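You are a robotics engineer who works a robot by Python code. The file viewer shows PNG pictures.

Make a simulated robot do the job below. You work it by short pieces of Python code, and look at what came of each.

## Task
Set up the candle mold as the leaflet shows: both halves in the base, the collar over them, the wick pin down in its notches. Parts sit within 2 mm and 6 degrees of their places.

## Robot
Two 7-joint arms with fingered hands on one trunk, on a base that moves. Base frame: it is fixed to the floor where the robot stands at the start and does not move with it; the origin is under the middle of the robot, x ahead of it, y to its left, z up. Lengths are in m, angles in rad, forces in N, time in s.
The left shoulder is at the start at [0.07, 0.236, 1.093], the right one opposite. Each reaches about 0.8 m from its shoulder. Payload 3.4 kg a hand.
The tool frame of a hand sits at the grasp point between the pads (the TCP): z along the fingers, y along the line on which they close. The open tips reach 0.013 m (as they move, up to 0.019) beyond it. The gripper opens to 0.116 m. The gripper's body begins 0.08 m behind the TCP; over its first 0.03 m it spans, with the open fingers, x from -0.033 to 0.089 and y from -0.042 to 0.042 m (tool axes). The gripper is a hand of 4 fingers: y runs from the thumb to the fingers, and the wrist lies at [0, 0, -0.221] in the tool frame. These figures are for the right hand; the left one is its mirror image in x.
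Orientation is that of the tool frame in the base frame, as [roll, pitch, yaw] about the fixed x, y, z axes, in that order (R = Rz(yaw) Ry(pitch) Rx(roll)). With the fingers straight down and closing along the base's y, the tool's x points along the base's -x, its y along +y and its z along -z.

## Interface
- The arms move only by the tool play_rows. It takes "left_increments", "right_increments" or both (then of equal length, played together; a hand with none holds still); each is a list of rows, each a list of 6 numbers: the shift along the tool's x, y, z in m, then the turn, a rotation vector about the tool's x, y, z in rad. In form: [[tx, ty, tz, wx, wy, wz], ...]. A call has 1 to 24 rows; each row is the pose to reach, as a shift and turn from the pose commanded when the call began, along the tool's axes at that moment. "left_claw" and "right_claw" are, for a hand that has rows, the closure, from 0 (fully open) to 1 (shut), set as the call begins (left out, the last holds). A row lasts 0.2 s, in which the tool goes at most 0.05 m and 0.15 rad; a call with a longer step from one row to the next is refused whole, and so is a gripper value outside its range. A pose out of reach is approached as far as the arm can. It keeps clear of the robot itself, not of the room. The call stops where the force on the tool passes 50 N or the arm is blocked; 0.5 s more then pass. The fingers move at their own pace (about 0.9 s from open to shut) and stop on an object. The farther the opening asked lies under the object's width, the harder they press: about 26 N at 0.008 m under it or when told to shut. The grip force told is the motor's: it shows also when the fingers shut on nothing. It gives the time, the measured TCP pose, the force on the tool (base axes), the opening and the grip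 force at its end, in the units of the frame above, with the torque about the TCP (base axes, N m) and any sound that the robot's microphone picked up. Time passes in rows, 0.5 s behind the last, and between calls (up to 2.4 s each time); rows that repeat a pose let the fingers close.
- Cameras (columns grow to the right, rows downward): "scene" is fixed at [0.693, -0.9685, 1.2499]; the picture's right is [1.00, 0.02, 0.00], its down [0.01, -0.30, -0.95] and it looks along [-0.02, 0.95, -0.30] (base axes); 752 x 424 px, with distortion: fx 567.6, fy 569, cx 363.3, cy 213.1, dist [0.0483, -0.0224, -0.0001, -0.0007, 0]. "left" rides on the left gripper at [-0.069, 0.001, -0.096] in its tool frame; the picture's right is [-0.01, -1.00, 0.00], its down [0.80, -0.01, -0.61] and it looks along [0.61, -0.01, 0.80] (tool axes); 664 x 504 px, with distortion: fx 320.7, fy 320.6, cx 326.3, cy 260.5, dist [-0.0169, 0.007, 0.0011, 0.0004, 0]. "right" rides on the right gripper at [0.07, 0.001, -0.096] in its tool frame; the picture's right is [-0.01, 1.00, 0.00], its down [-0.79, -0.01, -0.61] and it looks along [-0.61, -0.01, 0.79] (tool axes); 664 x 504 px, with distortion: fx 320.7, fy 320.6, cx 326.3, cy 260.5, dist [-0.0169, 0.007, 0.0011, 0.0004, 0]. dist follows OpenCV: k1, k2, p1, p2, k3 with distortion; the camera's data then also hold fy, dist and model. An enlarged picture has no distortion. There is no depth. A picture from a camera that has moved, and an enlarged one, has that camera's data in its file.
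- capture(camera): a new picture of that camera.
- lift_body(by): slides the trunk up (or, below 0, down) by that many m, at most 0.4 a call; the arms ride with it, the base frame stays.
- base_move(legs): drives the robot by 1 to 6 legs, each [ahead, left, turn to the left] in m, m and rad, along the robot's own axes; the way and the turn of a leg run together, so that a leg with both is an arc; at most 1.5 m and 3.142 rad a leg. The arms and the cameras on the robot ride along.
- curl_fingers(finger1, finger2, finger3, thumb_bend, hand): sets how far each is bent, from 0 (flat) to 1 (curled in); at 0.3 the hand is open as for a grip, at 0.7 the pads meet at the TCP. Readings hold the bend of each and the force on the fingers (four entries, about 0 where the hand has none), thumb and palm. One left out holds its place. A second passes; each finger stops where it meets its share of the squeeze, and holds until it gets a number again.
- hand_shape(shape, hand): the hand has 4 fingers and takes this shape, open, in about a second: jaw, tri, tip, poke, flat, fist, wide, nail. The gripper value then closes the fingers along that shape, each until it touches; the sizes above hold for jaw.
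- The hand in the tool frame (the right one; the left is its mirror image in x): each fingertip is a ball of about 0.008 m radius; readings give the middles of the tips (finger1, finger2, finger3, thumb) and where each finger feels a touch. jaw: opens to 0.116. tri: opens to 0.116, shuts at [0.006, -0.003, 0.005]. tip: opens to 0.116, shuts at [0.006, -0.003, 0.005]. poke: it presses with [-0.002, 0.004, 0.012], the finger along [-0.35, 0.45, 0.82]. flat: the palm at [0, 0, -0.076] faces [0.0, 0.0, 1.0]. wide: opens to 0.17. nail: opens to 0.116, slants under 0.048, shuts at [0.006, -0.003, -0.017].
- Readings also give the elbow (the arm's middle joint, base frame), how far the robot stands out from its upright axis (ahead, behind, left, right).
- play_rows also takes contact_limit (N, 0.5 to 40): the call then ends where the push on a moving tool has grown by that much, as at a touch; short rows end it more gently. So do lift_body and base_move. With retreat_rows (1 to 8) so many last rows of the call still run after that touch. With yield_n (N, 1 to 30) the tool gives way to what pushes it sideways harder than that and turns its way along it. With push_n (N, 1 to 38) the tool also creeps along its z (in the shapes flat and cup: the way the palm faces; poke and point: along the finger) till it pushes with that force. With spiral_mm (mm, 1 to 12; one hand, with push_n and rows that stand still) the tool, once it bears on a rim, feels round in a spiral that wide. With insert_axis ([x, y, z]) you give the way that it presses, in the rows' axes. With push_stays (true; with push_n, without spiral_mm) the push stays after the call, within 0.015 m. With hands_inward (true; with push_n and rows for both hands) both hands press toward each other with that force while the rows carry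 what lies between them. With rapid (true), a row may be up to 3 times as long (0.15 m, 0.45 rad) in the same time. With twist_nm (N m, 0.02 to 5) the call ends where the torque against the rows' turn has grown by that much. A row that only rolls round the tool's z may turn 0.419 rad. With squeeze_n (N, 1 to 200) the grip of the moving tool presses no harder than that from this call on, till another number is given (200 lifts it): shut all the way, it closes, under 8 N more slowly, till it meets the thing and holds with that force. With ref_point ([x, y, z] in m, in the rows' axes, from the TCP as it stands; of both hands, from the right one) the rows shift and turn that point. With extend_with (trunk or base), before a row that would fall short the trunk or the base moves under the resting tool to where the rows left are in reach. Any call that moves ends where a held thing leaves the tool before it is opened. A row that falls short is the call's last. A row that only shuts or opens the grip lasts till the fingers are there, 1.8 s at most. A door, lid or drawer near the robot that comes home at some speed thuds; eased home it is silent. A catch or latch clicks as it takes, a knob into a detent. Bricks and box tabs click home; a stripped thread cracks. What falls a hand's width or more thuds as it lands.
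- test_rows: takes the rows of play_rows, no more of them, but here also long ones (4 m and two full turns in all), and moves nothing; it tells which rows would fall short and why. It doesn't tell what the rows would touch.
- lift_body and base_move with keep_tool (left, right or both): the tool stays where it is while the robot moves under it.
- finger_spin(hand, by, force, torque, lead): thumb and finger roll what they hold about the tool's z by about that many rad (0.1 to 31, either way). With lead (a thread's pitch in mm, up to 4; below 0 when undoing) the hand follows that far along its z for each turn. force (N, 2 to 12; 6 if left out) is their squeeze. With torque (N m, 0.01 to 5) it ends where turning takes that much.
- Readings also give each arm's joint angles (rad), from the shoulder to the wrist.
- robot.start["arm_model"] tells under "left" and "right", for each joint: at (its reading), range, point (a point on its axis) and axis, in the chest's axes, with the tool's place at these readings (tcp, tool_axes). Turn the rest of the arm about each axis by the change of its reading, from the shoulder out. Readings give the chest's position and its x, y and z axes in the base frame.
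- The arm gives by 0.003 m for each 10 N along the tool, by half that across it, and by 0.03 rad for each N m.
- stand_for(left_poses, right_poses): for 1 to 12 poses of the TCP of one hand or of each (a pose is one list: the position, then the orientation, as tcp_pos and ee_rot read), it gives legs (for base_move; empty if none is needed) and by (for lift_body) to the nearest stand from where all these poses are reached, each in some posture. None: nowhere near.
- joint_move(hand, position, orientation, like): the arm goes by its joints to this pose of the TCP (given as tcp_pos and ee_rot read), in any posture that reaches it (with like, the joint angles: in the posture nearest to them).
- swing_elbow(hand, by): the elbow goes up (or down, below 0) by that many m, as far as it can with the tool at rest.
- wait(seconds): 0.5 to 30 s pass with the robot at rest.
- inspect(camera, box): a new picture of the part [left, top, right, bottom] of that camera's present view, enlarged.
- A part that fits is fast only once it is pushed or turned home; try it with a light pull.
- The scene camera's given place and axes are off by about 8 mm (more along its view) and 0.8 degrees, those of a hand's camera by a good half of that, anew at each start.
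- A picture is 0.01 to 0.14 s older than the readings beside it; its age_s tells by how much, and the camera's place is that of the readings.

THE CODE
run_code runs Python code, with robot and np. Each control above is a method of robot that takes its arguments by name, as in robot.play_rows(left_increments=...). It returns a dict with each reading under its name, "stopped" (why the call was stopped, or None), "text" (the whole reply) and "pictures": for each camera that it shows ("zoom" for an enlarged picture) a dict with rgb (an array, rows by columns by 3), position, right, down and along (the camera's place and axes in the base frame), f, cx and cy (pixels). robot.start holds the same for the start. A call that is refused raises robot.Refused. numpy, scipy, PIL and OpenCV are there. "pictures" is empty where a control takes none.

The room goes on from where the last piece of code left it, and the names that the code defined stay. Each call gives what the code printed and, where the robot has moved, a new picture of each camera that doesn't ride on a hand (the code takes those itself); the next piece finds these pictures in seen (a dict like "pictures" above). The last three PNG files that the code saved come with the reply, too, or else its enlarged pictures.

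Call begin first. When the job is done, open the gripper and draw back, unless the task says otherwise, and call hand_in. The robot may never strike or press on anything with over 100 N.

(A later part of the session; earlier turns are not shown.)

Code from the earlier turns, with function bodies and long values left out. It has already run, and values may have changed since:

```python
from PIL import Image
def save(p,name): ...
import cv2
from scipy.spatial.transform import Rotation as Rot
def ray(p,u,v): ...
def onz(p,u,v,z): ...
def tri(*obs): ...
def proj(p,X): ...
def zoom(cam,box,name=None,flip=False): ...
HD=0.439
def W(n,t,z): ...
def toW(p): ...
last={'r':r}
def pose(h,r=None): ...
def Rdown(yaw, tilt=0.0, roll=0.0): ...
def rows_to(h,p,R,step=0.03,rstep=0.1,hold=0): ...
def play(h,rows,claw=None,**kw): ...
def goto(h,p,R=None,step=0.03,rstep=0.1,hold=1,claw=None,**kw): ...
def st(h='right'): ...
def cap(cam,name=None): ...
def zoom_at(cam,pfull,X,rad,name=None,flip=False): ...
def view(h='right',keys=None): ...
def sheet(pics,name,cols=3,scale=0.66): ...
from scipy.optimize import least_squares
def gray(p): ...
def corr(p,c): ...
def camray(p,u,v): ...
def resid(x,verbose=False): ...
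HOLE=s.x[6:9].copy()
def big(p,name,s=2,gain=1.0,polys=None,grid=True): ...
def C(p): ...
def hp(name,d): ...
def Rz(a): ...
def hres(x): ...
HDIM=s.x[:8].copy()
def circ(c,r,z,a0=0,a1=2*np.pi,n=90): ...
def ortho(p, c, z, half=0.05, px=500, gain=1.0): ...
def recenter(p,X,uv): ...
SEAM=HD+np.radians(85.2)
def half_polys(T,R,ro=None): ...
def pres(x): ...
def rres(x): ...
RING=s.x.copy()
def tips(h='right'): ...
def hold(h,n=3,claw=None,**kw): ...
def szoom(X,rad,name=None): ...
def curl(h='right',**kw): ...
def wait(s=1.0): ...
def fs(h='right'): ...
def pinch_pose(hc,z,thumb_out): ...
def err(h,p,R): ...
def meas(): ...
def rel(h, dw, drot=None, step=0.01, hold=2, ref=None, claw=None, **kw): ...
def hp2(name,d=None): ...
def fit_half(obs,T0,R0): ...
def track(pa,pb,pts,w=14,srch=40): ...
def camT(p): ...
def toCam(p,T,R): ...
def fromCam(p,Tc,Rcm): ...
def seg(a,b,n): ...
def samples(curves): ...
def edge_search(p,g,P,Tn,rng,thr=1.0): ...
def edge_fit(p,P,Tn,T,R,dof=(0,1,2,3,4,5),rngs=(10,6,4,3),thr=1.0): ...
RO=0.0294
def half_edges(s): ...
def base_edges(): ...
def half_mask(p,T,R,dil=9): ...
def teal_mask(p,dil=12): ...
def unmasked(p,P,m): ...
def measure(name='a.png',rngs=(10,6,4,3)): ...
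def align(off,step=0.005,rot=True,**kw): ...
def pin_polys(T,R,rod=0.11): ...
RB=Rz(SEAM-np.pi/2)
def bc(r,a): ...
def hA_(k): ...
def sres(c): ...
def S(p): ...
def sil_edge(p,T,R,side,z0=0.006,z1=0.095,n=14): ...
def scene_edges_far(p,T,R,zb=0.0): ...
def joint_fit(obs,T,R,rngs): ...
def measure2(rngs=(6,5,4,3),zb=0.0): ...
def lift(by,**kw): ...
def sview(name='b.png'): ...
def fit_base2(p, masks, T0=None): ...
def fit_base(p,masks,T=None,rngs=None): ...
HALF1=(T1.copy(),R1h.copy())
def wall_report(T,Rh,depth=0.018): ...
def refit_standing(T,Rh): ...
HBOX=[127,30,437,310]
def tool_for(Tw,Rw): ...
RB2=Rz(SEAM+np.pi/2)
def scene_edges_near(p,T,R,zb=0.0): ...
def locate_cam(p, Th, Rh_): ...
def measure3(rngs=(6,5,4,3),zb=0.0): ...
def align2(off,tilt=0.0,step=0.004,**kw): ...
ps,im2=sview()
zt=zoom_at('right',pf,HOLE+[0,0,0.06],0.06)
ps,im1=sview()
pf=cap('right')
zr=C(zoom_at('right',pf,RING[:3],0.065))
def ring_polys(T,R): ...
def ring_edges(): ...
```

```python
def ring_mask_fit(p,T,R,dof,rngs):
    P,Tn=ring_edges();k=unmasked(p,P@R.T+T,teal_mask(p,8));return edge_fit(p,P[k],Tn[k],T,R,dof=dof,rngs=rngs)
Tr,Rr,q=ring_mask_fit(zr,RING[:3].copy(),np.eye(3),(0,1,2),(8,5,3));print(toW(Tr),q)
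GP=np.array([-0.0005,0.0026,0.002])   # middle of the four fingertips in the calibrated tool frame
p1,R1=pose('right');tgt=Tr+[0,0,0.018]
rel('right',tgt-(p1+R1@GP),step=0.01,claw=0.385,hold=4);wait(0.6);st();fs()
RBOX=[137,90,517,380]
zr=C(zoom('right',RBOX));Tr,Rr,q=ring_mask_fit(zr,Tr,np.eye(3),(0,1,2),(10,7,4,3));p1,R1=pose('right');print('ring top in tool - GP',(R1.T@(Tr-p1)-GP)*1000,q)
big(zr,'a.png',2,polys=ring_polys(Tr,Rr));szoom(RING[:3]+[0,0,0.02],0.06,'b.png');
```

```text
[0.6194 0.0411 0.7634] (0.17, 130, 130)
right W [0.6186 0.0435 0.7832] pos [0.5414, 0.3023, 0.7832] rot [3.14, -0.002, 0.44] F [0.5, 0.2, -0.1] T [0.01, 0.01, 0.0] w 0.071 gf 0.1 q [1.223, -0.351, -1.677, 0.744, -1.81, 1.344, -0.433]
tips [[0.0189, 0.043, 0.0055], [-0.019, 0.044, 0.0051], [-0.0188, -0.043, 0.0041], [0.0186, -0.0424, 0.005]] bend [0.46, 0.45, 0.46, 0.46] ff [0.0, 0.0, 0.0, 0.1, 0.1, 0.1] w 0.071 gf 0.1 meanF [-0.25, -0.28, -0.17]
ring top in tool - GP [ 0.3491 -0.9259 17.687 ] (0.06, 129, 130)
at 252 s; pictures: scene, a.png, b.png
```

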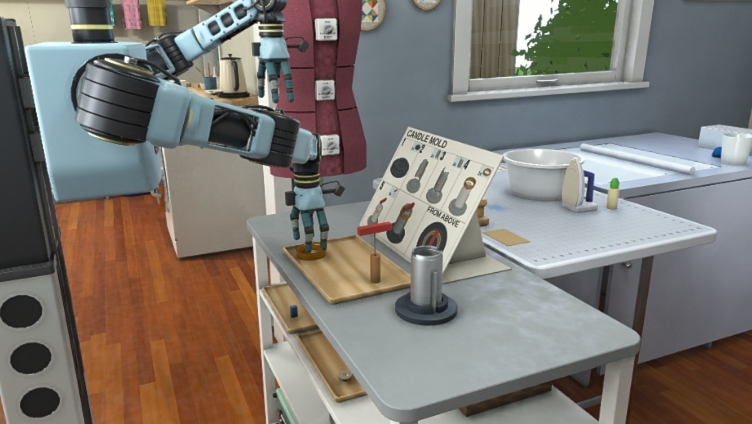

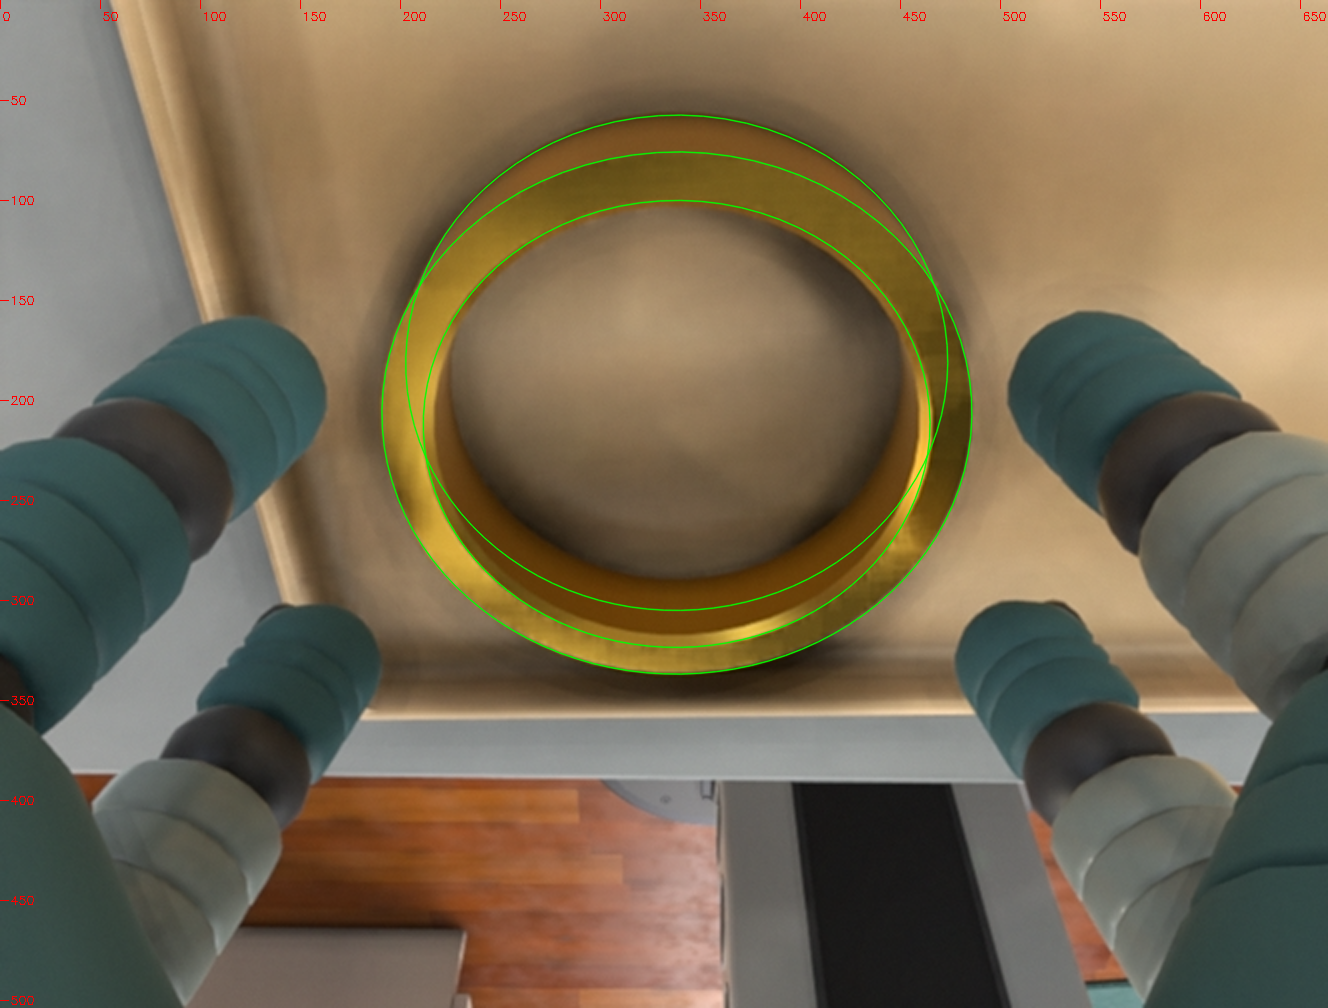

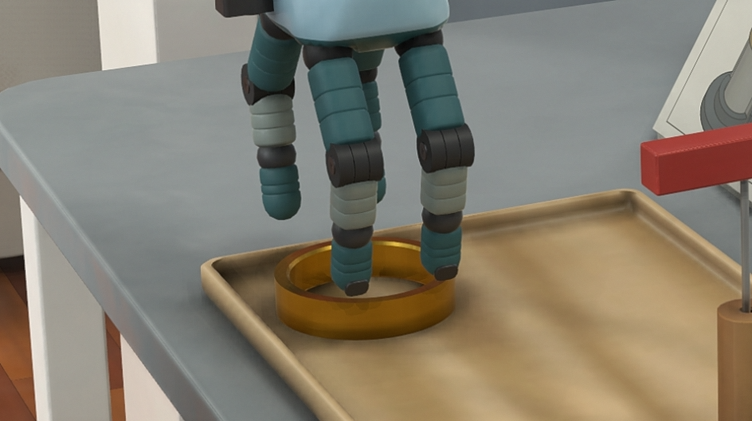

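```python
play('right',[[0.0003,0.0008,0.003*(i+1),0,0,0] for i in range(7)]+[[0.0003,0.0008,0.022,0,0,0],[0.0003,0.0008,0.023,0,0,0]]*1+[[0.0003,0.0008,0.023,0,0,0]]*2,contact_limit=3);wait(0.6);st();fs()
zr=C(zoom('right',RBOX));Tr,Rr,q=ring_mask_fit(zr,Tr,np.eye(3),(0,1,2),(10,7,4,3));p1,R1=pose('right');print('ring top in tool - GP',(R1.T@(Tr-p1)-GP)*1000,q)
big(zr,'a.png',1,polys=ring_polys(Tr,Rr));big(szoom(RING[:3]+[0,0,0.01],0.06),'b.png',2);
```

```text
right W [0.6194 0.0417 0.7675] pos [0.5429, 0.301, 0.7675] rot [3.14, -0.002, 0.44] F [0.2, 0.0, 0.5] T [0.02, 0.0, -0.03] w 0.071 gf 0.1 q [1.19, -0.374, -1.693, 0.681, -1.817, 1.311, -0.464]
tips [[0.0189, 0.043, 0.0055], [-0.019, 0.044, 0.0051], [-0.0188, -0.043, 0.0041], [0.0186, -0.0424, 0.005]] bend [0.46, 0.45, 0.46, 0.46] ff [0.0, 0.1, 0.1, 0.0, 0.0, 0.0] w 0.071 gf 0.1 meanF [-0.07, -0.05, -0.13]
ring top in tool - GP [ 0.4221 -3.4189  2.0144] (0.13, 129, 129)
at 255 s; pictures: scene, a.png, b.png
```

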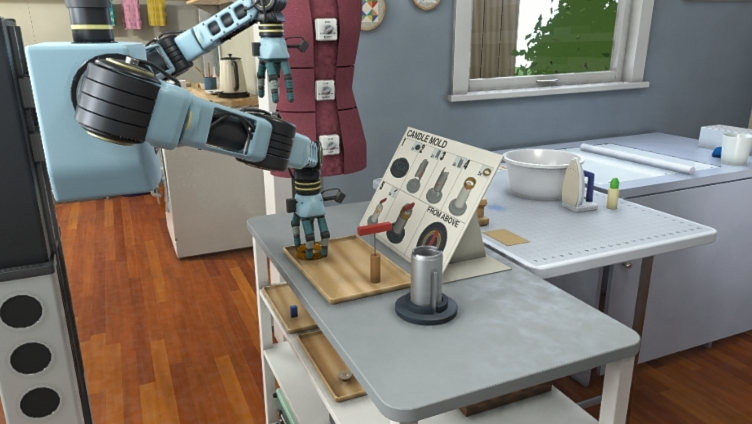

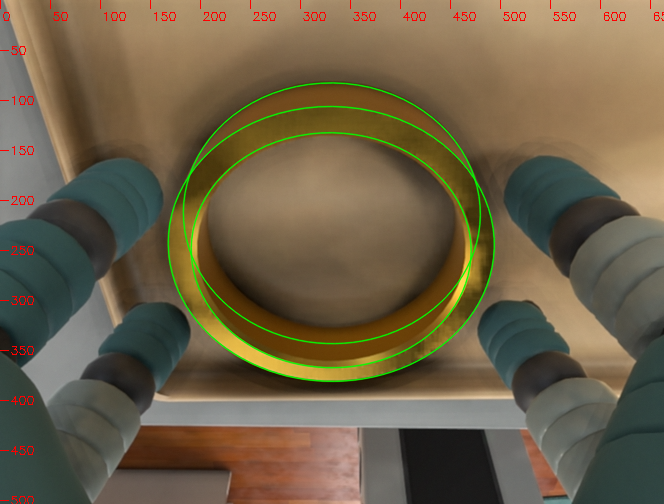

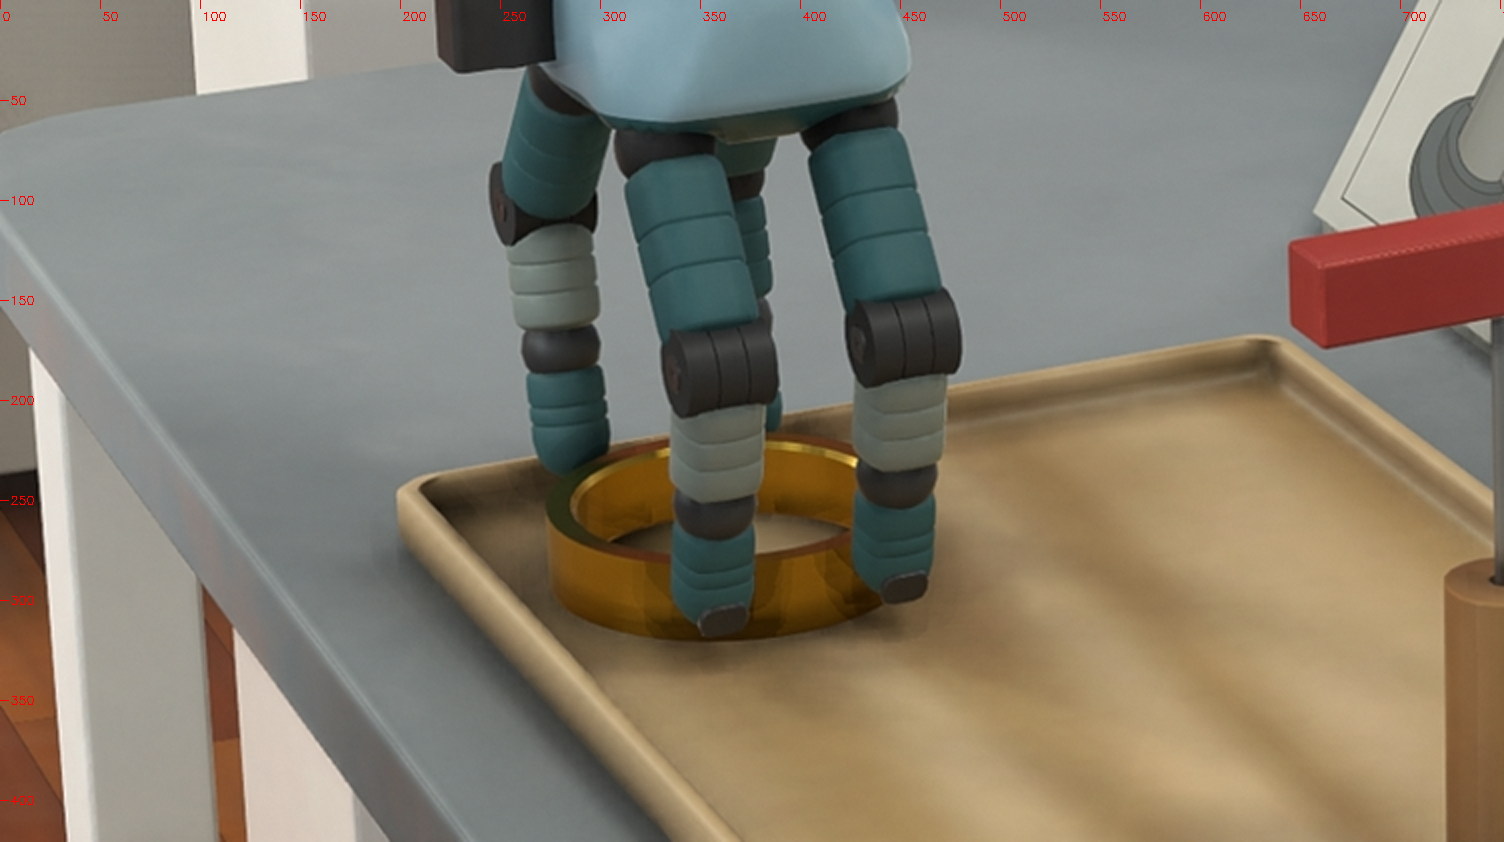

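```python
print(robot.test_rows(right_increments=[[0,0,0.004,0,0,0],[0,0,0.008,0,0,0]])['text'])
rel('right',[0,0,0.02],step=0.005);st()
lift(-0.05,keep_tool='right');wait(0.6);st();st('left')
print(robot.test_rows(right_increments=[[0,0,0.02,0,0,0],[0,0,0.032,0,0,0]])['text'])
zr=C(zoom('right',RBOX));Tr,Rr,q=ring_mask_fit(zr,Tr,np.eye(3),(0,1,2),(14,10,7,4,3));p1,R1=pose('right');print('ring top in tool - GP',(R1.T@(Tr-p1)-GP)*1000,q)
big(zr,'a.png',1,polys=ring_polys(Tr,Rr))
```

```text
right hand would fall short: row 1, 2 (row 1: the arm would meet the robot's body; short by 0.004 m and 0.0 rad; the last pose is in reach with the trunk moved by -0.15 m; with extend_with the robot looks for a place from which the rows are in reach)
right fingertips at the last pose, as now bent (base frame): [[0.578, 0.271, 0.753], [0.544, 0.254, 0.753], [0.507, 0.333, 0.754], [0.541, 0.349, 0.754]]
right W [0.6193 0.0424 0.7867] pos [0.5426, 0.3016, 0.7867] rot [3.14, -0.002, 0.44] F [0.1, -0.7, -0.6] T [0.0, 0.03, 0.01] w 0.071 gf 0.2 q [1.232, -0.337, -1.676, 0.77, -1.806, 1.349, -0.424]
right W [0.6192 0.0425 0.7867] pos [0.5424, 0.3016, 0.7867] rot [3.14, -0.002, 0.44] F [-0.5, -0.2, -0.1] T [0.02, 0.0, 0.0] w 0.071 gf 0.2 q [1.319, -0.286, -1.614, 0.902, -1.78, 1.442, -0.367]
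left W [0.6038 0.2171 1.0569] pos [0.4543, 0.4532, 1.0569] rot [-3.14, -0.002, -2.702] F [-0.6, -0.3, 0.2] T [-0.01, -0.04, 0.0] w 0.1161 gf 0.1 q [1.682, 1.121, -1.197, 1.794, -1.407, 2.019, -0.852]
every row is in reach
right fingertips at the last pose, as now bent (base frame): [[0.578, 0.269, 0.749], [0.544, 0.253, 0.749], [0.507, 0.332, 0.75], [0.541, 0.348, 0.749]]
ring top in tool - GP [ 1.0525 -1.7962 21.5903] (0.11, 130, 130)
at 258 s; pictures: scene, a.png
```

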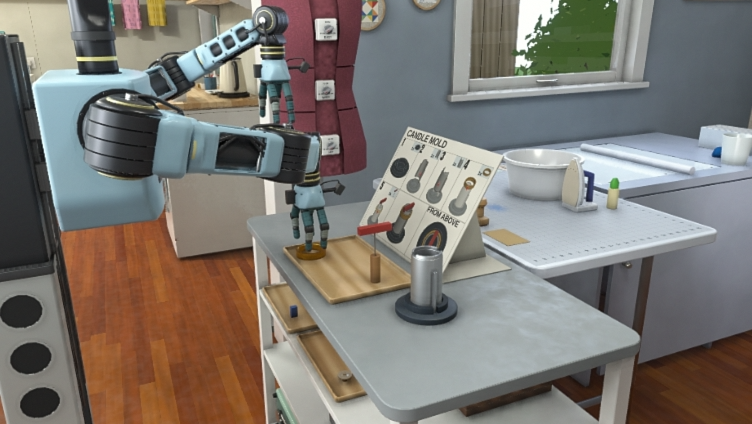

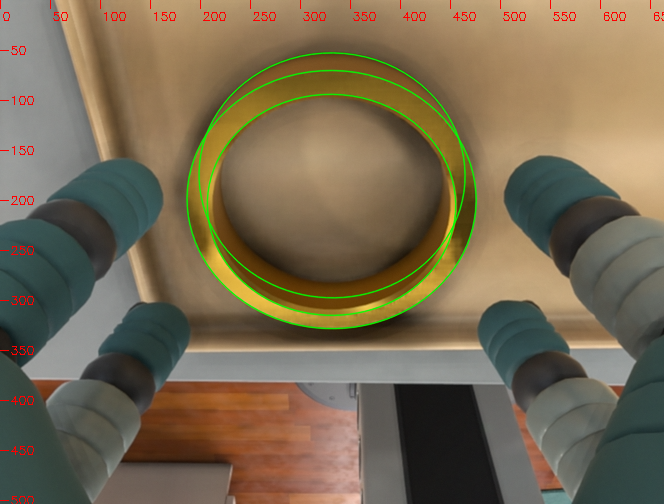

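```python
play('right',[[0.0005,0,0.003*(i+1),0,0,0] for i in range(8)]+[[0.0005,0,0.0255,0,0,0],[0.0005,0,0.0265,0,0,0]]+[[0.0005,0,0.0265,0,0,0]]*2,contact_limit=3);wait(0.6);st();fs()
zr=C(zoom('right',RBOX));Tr,Rr,q=ring_mask_fit(zr,Tr,np.eye(3),(0,1,2),(10,7,4,3));p1,R1=pose('right');print('ring top in tool - GP',(R1.T@(Tr-p1)-GP)*1000,q)
big(zr,'a.png',1,polys=ring_polys(Tr,Rr));big(szoom(RING[:3]+[0,0,0.01],0.06),'b.png',2);
```

```text
right W [0.6184 0.043  0.7596] pos [0.5415, 0.3018, 0.7596] rot [3.14, -0.002, 0.44] F [-0.7, -0.1, 0.5] T [-0.01, -0.01, 0.01] w 0.071 gf 0.0 q [1.271, -0.312, -1.646, 0.831, -1.798, 1.393, -0.398]
tips [[0.0192, 0.0434, 0.0052], [-0.019, 0.044, 0.0051], [-0.0188, -0.043, 0.0041], [0.0186, -0.0424, 0.005]] bend [0.46, 0.45, 0.46, 0.46] ff [0.1, 0.0, 0.0, 0.0, 0.1, 0.0] w 0.071 gf 0.0 meanF [0.1, -0.3, -0.06]
ring top in tool - GP [-0.2094 -0.9943 -6.5737] (0.05, 123, 123)
at 261 s; pictures: scene, a.png, b.png
```

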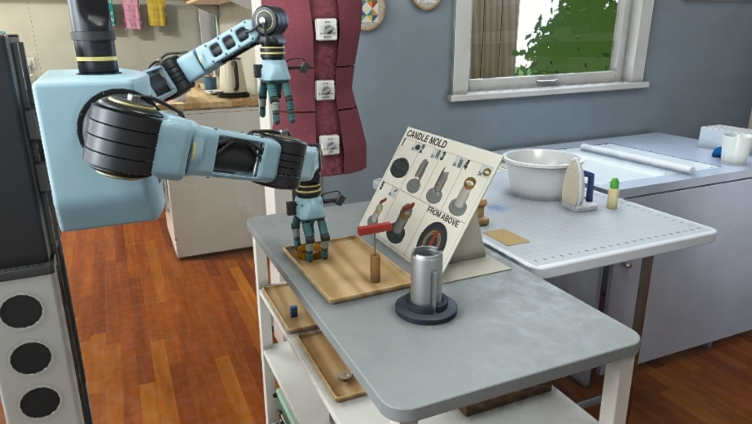

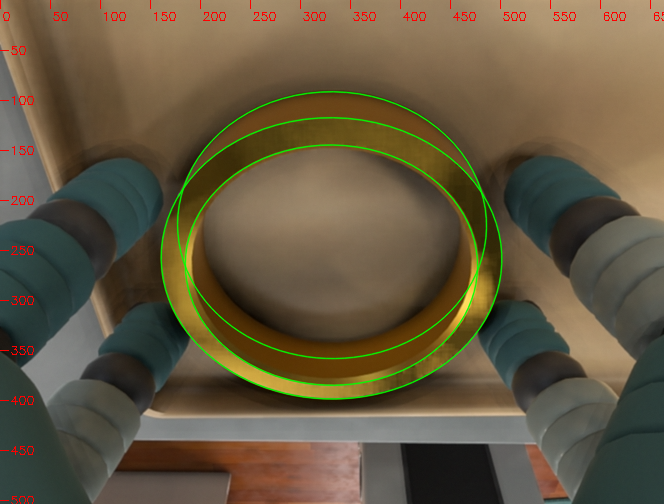

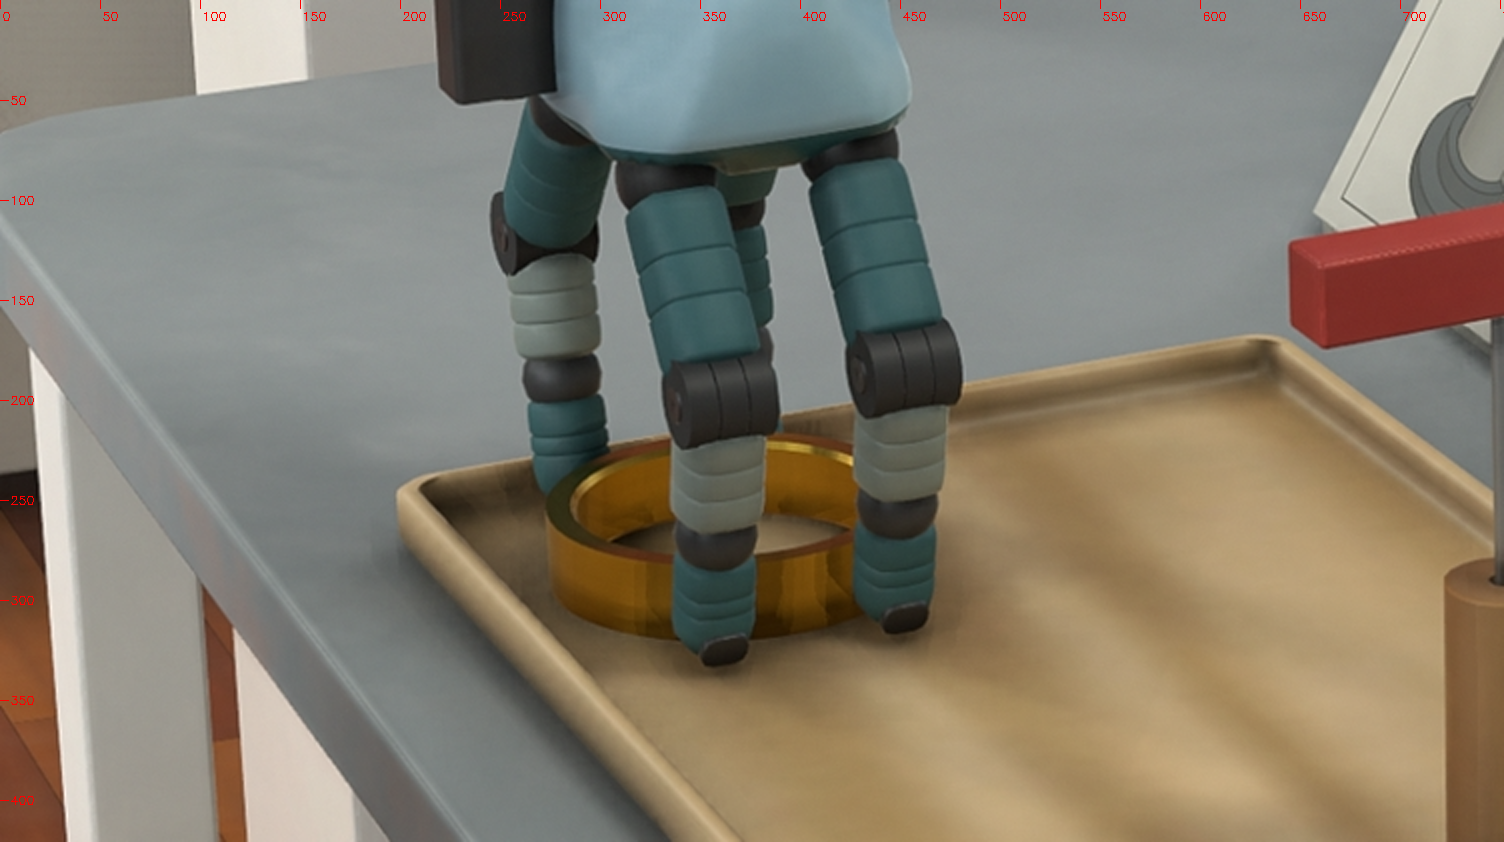

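```python
hold('right',6,0.50,squeeze_n=14);wait(0.5);fs();print(last['r'].get('right_touch'))
z_a=zoom('right',RBOX)
rel('right',[0,0,0.015],step=0.003);wait(1.0);st();fs()
zr=C(zoom('right',RBOX));Tr,Rr,q=ring_mask_fit(zr,Tr+[0,0,0.015],np.eye(3),(0,1,2),(10,7,4));Tr,Rr,q=ring_mask_fit(zr,Tr,Rr,(0,1,2,3,4),(6,4,3));p1,R1=pose('right');print('ring top in tool - GP',(R1.T@(Tr-p1)-GP)*1000,q,np.degrees(Rot.from_matrix(Rr).as_rotvec()))
big(zr,'a.png',2,polys=ring_polys(Tr,Rr));big(szoom(RING[:3]+[0,0,0.02],0.06),'b.png',1);
```

```text
tips [[0.0186, 0.0393, 0.0047], [-0.0181, 0.0378, 0.004], [-0.0194, -0.038, 0.0054], [0.019, -0.0372, 0.0048]] bend [0.49, 0.49, 0.5, 0.49] ff [4.1, 3.5, 4.1, 0.0, 3.7, 0.0] w 0.059 gf 4.3 meanF [-0.16, 0.2, -0.01]
[[0.0154, 0.0329, 0.0051], [-0.0153, 0.0334, 0.0043], [-0.0158, -0.0321, 0.0052], [0.0155, -0.0321, 0.0039]]
right W [0.6197 0.0413 0.7733] pos [0.5434, 0.3008, 0.7733] rot [3.14, -0.002, 0.44] F [0.5, 0.0, -1.7] T [-0.03, 0.01, 0.01] w 0.0595 gf 5.0 q [1.299, -0.295, -1.63, 0.873, -1.787, 1.419, -0.38]
tips [[0.0186, 0.0393, 0.0047], [-0.0193, 0.038, 0.0051], [-0.0194, -0.038, 0.0054], [0.0182, -0.0362, 0.0048]] bend [0.49, 0.49, 0.5, 0.5] ff [4.0, 3.6, 4.5, 0.0, 4.0, 0.1] w 0.0595 gf 5.0 meanF [0.04, -0.04, -1.81]
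ring top in tool - GP [  0.5822  -2.9217 -11.0768] (0.89, 81, 104) [ 0.1785 -0.1533  0.    ]
at 267 s; pictures: scene, a.png, b.png
```

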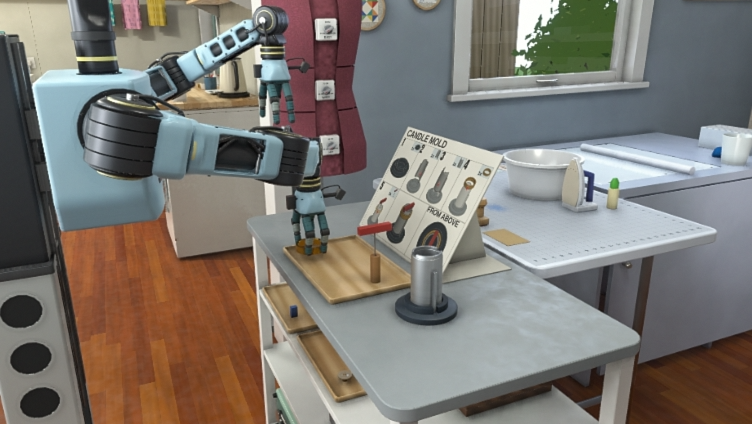

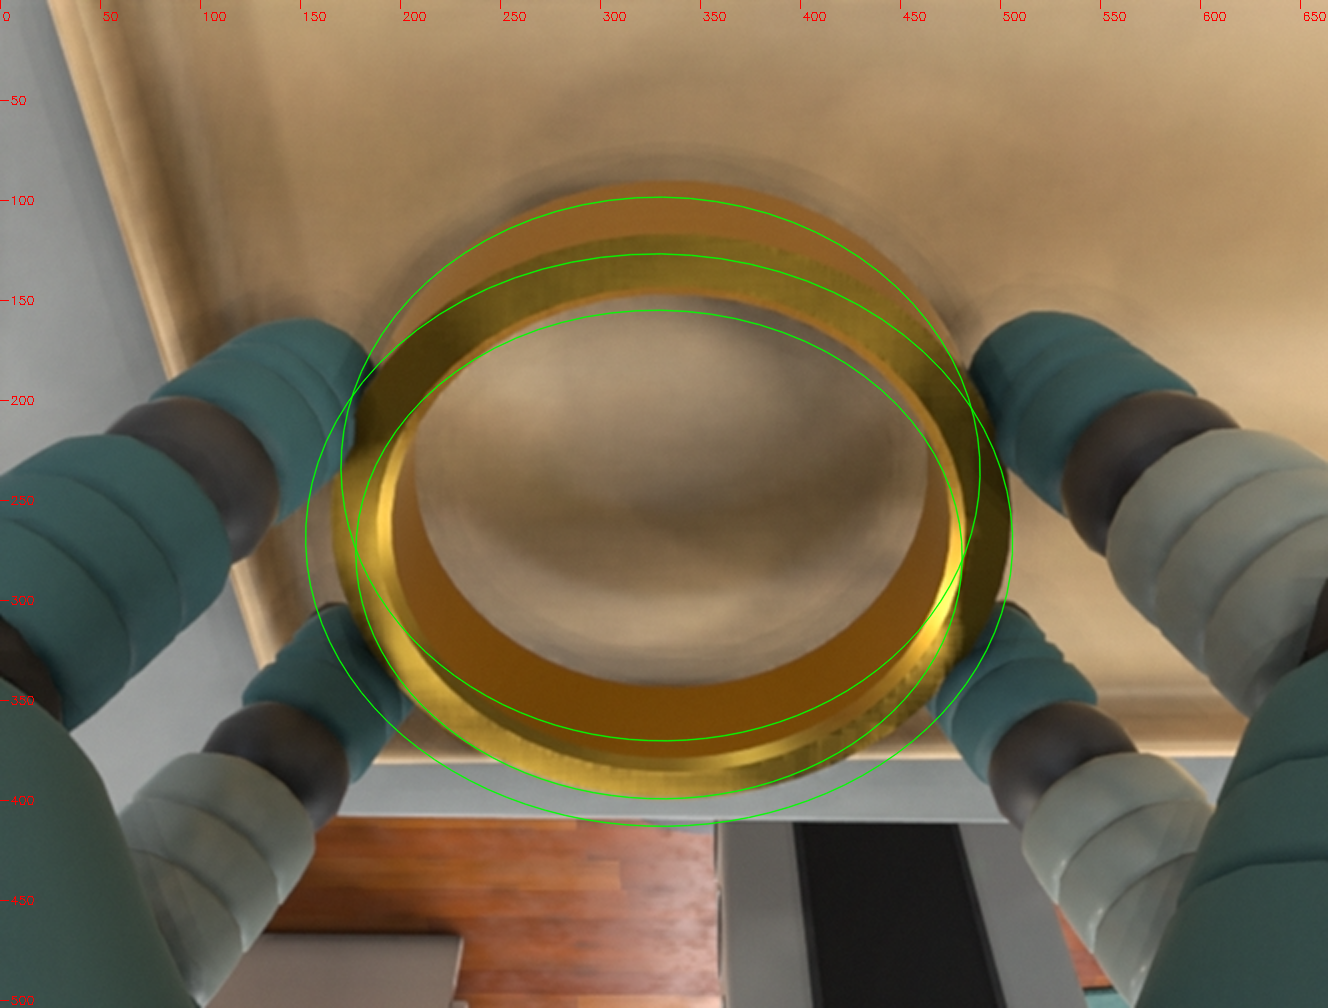

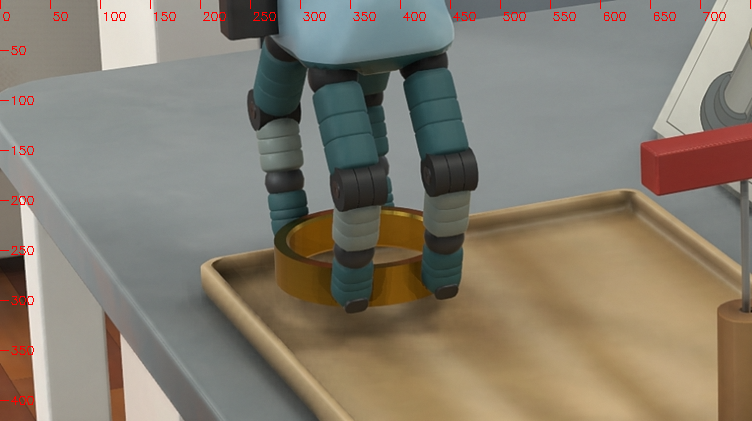

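```python
hold('right',4,0.515);wait(0.5);fs()
zr=C(zoom('right',RBOX))
def init_ring(p,pts):
    def f(x): return [np.linalg.norm(onz(p,*uv,x[2])[:2]-x[:2])-RING[3] for uv in pts]
    return least_squares(f,Tr,x_scale=0.001).x
Tr=init_ring(zr,[(166,258),(335,117),(505,258),(335,398)])
Tr,Rr,q=ring_mask_fit(zr,Tr,np.eye(3),(0,1,2),(5,4));Tr,Rr,q=ring_mask_fit(zr,Tr,Rr,(0,1,2,3,4),(4,3));p1,R1=pose('right');print('ring top in tool - GP',(R1.T@(Tr-p1)-GP)*1000,q,np.degrees(Rot.from_matrix(Rr).as_rotvec()))
RH={'pose':toCam(zr,Tr,Rr)};Trt=R1.T@(Tr-p1)
TOP=HOLE+[0,0,HDIM[5]]
rel('right',[0,0,0.16],step=0.015)
Rg=Rdown(SEAM)
goto('right',W(0.70,-0.20,0.945),Rdown(HD+np.radians(120)),0.02,0.08)
goto('right',TOP+[0,0,0.08]-Rg@Trt,Rg,0.02,0.08)
goto('right',TOP+[0,0,0.03]-Rg@Trt,Rg,0.01,hold=3,contact_limit=3);wait(0.6);st();fs()
zr=C(zoom('right',RBOX));Tr,Rr=fromCam(zr,*RH['pose']);Tr,Rr,q=ring_mask_fit(zr,Tr,Rr,(0,1,2,3,4),(4,3));print(q)
HALF2=(HOLE+RB2@[0.0006,0.0002,0],RB2)
big(zr,'a.png',2,polys=ring_polys(Tr,Rr)+half_polys(*HALF1)[0:4:3]+half_polys(*HALF2)[0:4:3]);big(S(szoom(TOP+[0,0,0.0],0.06)),'b.png',2,polys=ring_polys(Tr,Rr));
```

```text
tips [[0.0186, 0.0393, 0.0047], [-0.0193, 0.038, 0.0051], [-0.019, -0.0372, 0.0061], [0.0178, -0.0369, 0.0041]] bend [0.49, 0.5, 0.5, 0.49] ff [6.2, 5.4, 6.2, 0.0, 6.1, 0.1] w 0.0586 gf 7.1 meanF [0.17, 0.02, -1.75]
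ring top in tool - GP [ 0.4773 -1.5838 -6.255 ] (0.35, 111, 111) [ 0.6533 -0.3896 -0.0004]
right W [ 0.7302 -0.3192  0.8892] pos [0.7966, 0.0214, 0.8892] rot [3.142, 0.001, -1.212] F [0.7, -0.3, -1.4] T [-0.01, 0.0, -0.02] w 0.0586 gf 7.2 q [1.447, 0.66, -1.384, 1.326, -1.695, 1.651, 0.733]
tips [[0.0186, 0.0393, 0.0047], [-0.0193, 0.038, 0.0051], [-0.019, -0.0372, 0.0061], [0.0178, -0.0369, 0.0041]] bend [0.49, 0.5, 0.5, 0.49] ff [6.3, 5.2, 6.1, 0.0, 6.0, 0.1] w 0.0586 gf 7.2 meanF [-0.37, 0.02, -1.85]
(0.46, 108, 109)
at 280 s; pictures: scene, a.png, b.png
```

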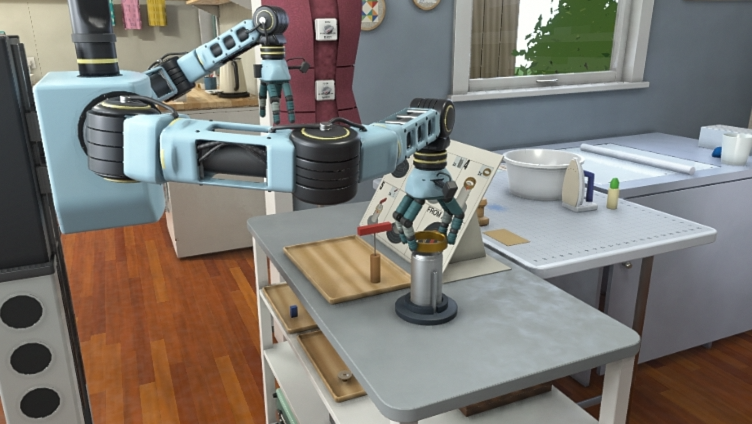

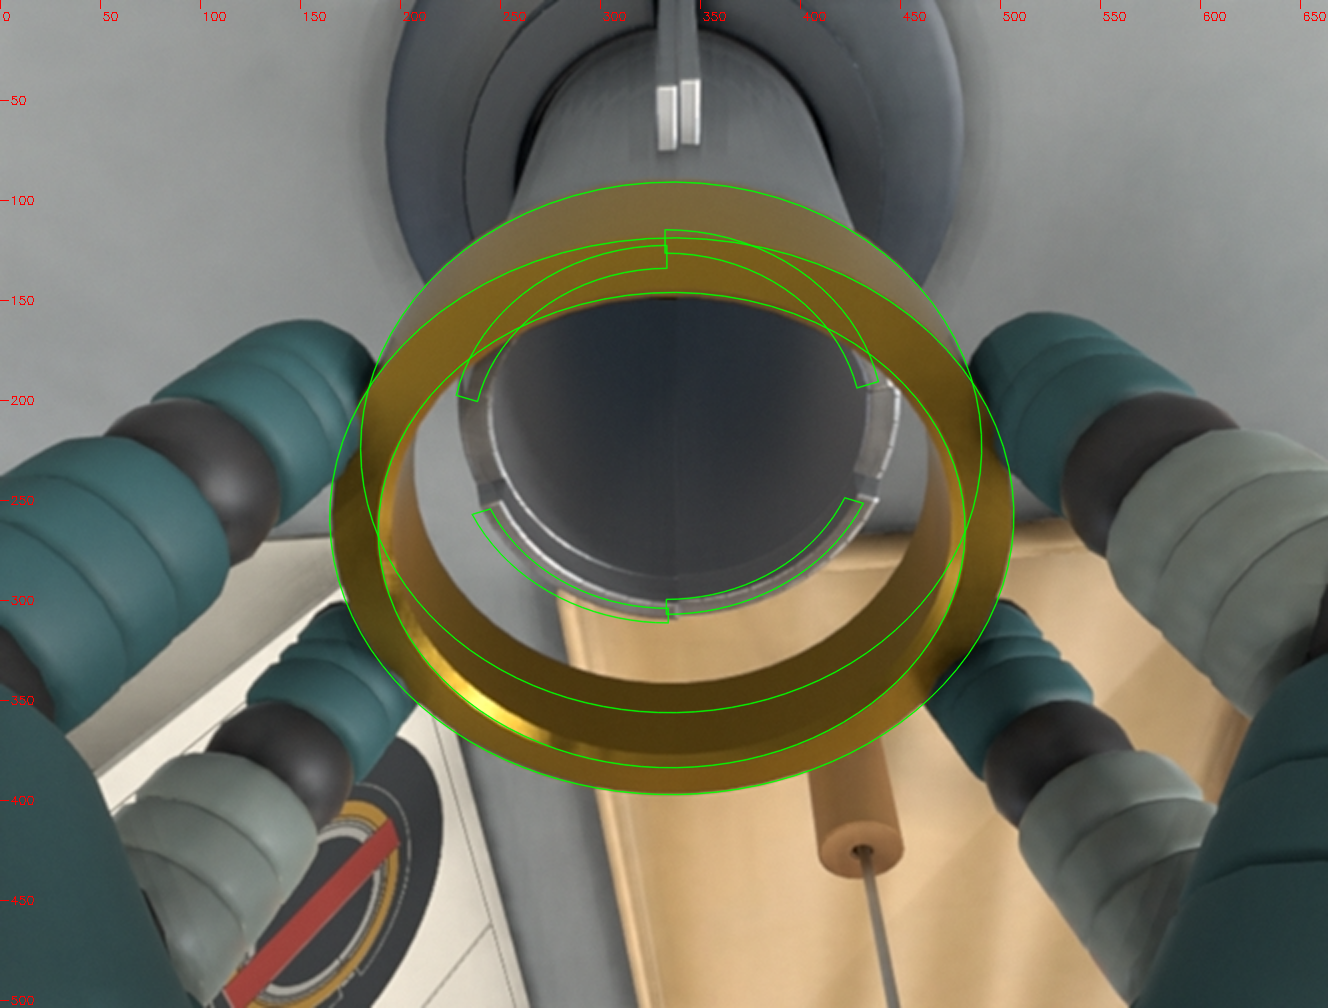

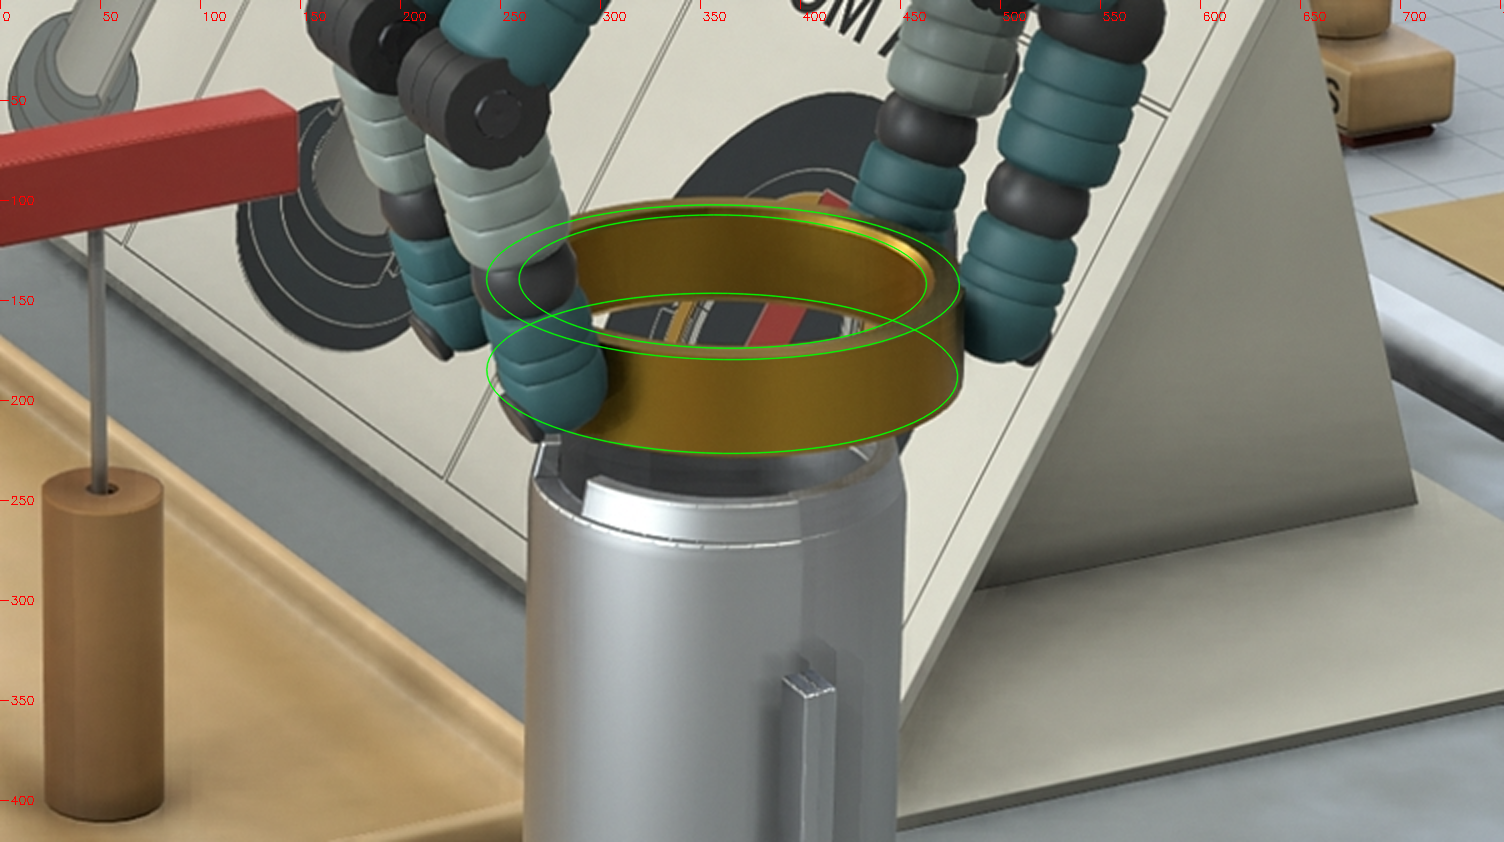

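```python
HALF1=(HOLE+RB@[-0.0004,0.0005,0],RB);HALF2=(HOLE+RB2@[0.0005,0.0002,0],RB2)
AX=(HALF1[0]+HALF2[0])/2
def tube_edges():
    ri,rt,rf,ft,fh,H,nw,nd=HDIM;d=np.radians;cs=[]
    for (T,R),s in ((HALF1,-1),(HALF2,1)):
        for c in [circ((0,0),ri,H,-s*d(22),-s*d(86),14),circ((0,0),rt,H,-s*d(22),-s*d(86),14),circ((0,0),ri,H,s*d(22),s*d(86),14),circ((0,0),rt,H,s*d(22),s*d(86),14),seg([ft,s*rf,fh],[ft,s*RO,fh],6),seg([0,s*rf,fh],[ft,s*rf,fh],3),seg([0,s*RO,fh],[ft,s*RO,fh],3),circ((0,0),RO,H-nd,-0.2,0.2,6)]:
            cs.append(c@R.T+T-HOLE)
    return samples(cs)
def ring_mask(p,T,R,dil=5):
    m=np.zeros(p['rgb'].shape[:2],'uint8');a=np.linspace(0,2*np.pi,49)
    for i in range(48):
        b=np.array([[r*np.cos(q),r*np.sin(q),z] for r in (0.0302,RING[3]) for q in a[i:i+2] for z in (0,-0.015)])
        cv2.fillConvexPoly(m,cv2.convexHull(np.round(proj(p,b@R.T+T)).astype(np.int32)),1)
    return cv2.dilate(m,np.ones((2*dil+1,)*2,'uint8'))
def measure_ring():
    p=C(zoom('right',[137,40,517,360]));T,R=fromCam(p,*RH['pose']);T,R,q=ring_mask_fit(p,T,R,(0,1,2,3,4),(4,3));RH['pose']=toCam(p,T,R)
    m=ring_mask(p,T,R)+teal_mask(p)
    Tb,_,qb=fit_base(p,[m,half_mask(p,*HALF1,8),half_mask(p,*HALF2,8)])
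    P,Tn=tube_edges();k=unmasked(p,P+Tb,m);P1,T1n=samples(base_edges());P1=P1@RB.T;T1n=T1n@RB.T;k1=unmasked(p,P1+Tb,m+half_mask(p,*HALF1,10)+half_mask(p,*HALF2,10))
    Tb,_,qb=edge_fit(p,np.vstack([P[k],P1[k1]]),np.vstack([Tn[k],T1n[k1]]),Tb,np.eye(3),dof=(0,1,2),rngs=(7,5,3),thr=0.7)
    p['position']=p['position']-(Tb-HOLE);T,R=fromCam(p,*RH['pose'])
    ps=S(szoom(TOP+[0,0,-0.01],0.06));a=np.arctan2(*(ps['position']-T)[1::-1])
    Ps,Ts=samples([circ((0,0),RING[3],-0.015,a-0.4,a+1.2,20),circ((0,0),RING[3],0,a-0.3,a+1.3,16),circ((0,0),RING[3],0,a+np.pi-0.6,a+np.pi+0.5,14),seg([RING[3]*np.cos(a+1.54),RING[3]*np.sin(a+1.54),0],[RING[3]*np.cos(a+1.54),RING[3]*np.sin(a+1.54),-0.015],8)])
    Ts_,_,qs=edge_fit(ps,Ps,Ts,T,R,dof=(0,2),rngs=(5,3))
    Bt=T+R@[0,0,-0.015]
    print('ring bottom rel tube top (X,Y,Z mm)',np.round(RB.T@(Bt-AX-[0,0,HDIM[5]])*1000,2),'tilt',np.round(np.degrees(RB.T@Rot.from_matrix(R).as_rotvec()),2),q,qb,'scene says dx,dz',np.round((Ts_-T)[[0,2]]*1000,2),qs)
    big(p,'a.png',2,polys=ring_polys(T,R)+half_polys(*HALF1)[0:4:3]+half_polys(*HALF2)[0:4:3]+[c@RB.T+HOLE for c in base_edges()]);big(ps,'b.png',2,polys=ring_polys(T,R))
    RH.update(T=T,R=R,B=Bt,Tb=Tb);return Bt,R
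def ring_to(z,rot=True,**kw):
    zz=RH['R'][:,2];rv=np.cross(zz,[0,0,1]) if rot else None
    return rel('right',AX+[0,0,HDIM[5]+z]-RH['B'],rv,ref=RH['B']+RH['Tb']-HOLE,**kw)
measure_ring()
ring_to(0.003,step=0.003,contact_limit=2.5);wait(0.6);fs()
measure_ring();
```

```text
ring bottom rel tube top (X,Y,Z mm) [ 1.2   1.17 10.5 ] tilt [ -0.6   -1.29 -94.67] (0.49, 108, 109) (0.64, 143, 145) scene says dx,dz [-0.07  1.18] (1.01, 44, 58)
tips [[0.0186, 0.0393, 0.0047], [-0.0193, 0.038, 0.0051], [-0.019, -0.0372, 0.0061], [0.0178, -0.0369, 0.0041]] bend [0.49, 0.5, 0.5, 0.49] ff [6.3, 5.1, 6.0, 0.0, 6.1, 0.0] w 0.0586 gf 7.6 meanF [-0.03, -0.32, -1.72]
ring bottom rel tube top (X,Y,Z mm) [-0.18  0.72  7.58] tilt [  0.04  -0.49 -94.77] (0.47, 108, 109) (0.54, 124, 141) scene says dx,dz [-0.42  0.1 ] (0.93, 42, 58)
at 282 s; pictures: scene, a.png, b.png
```

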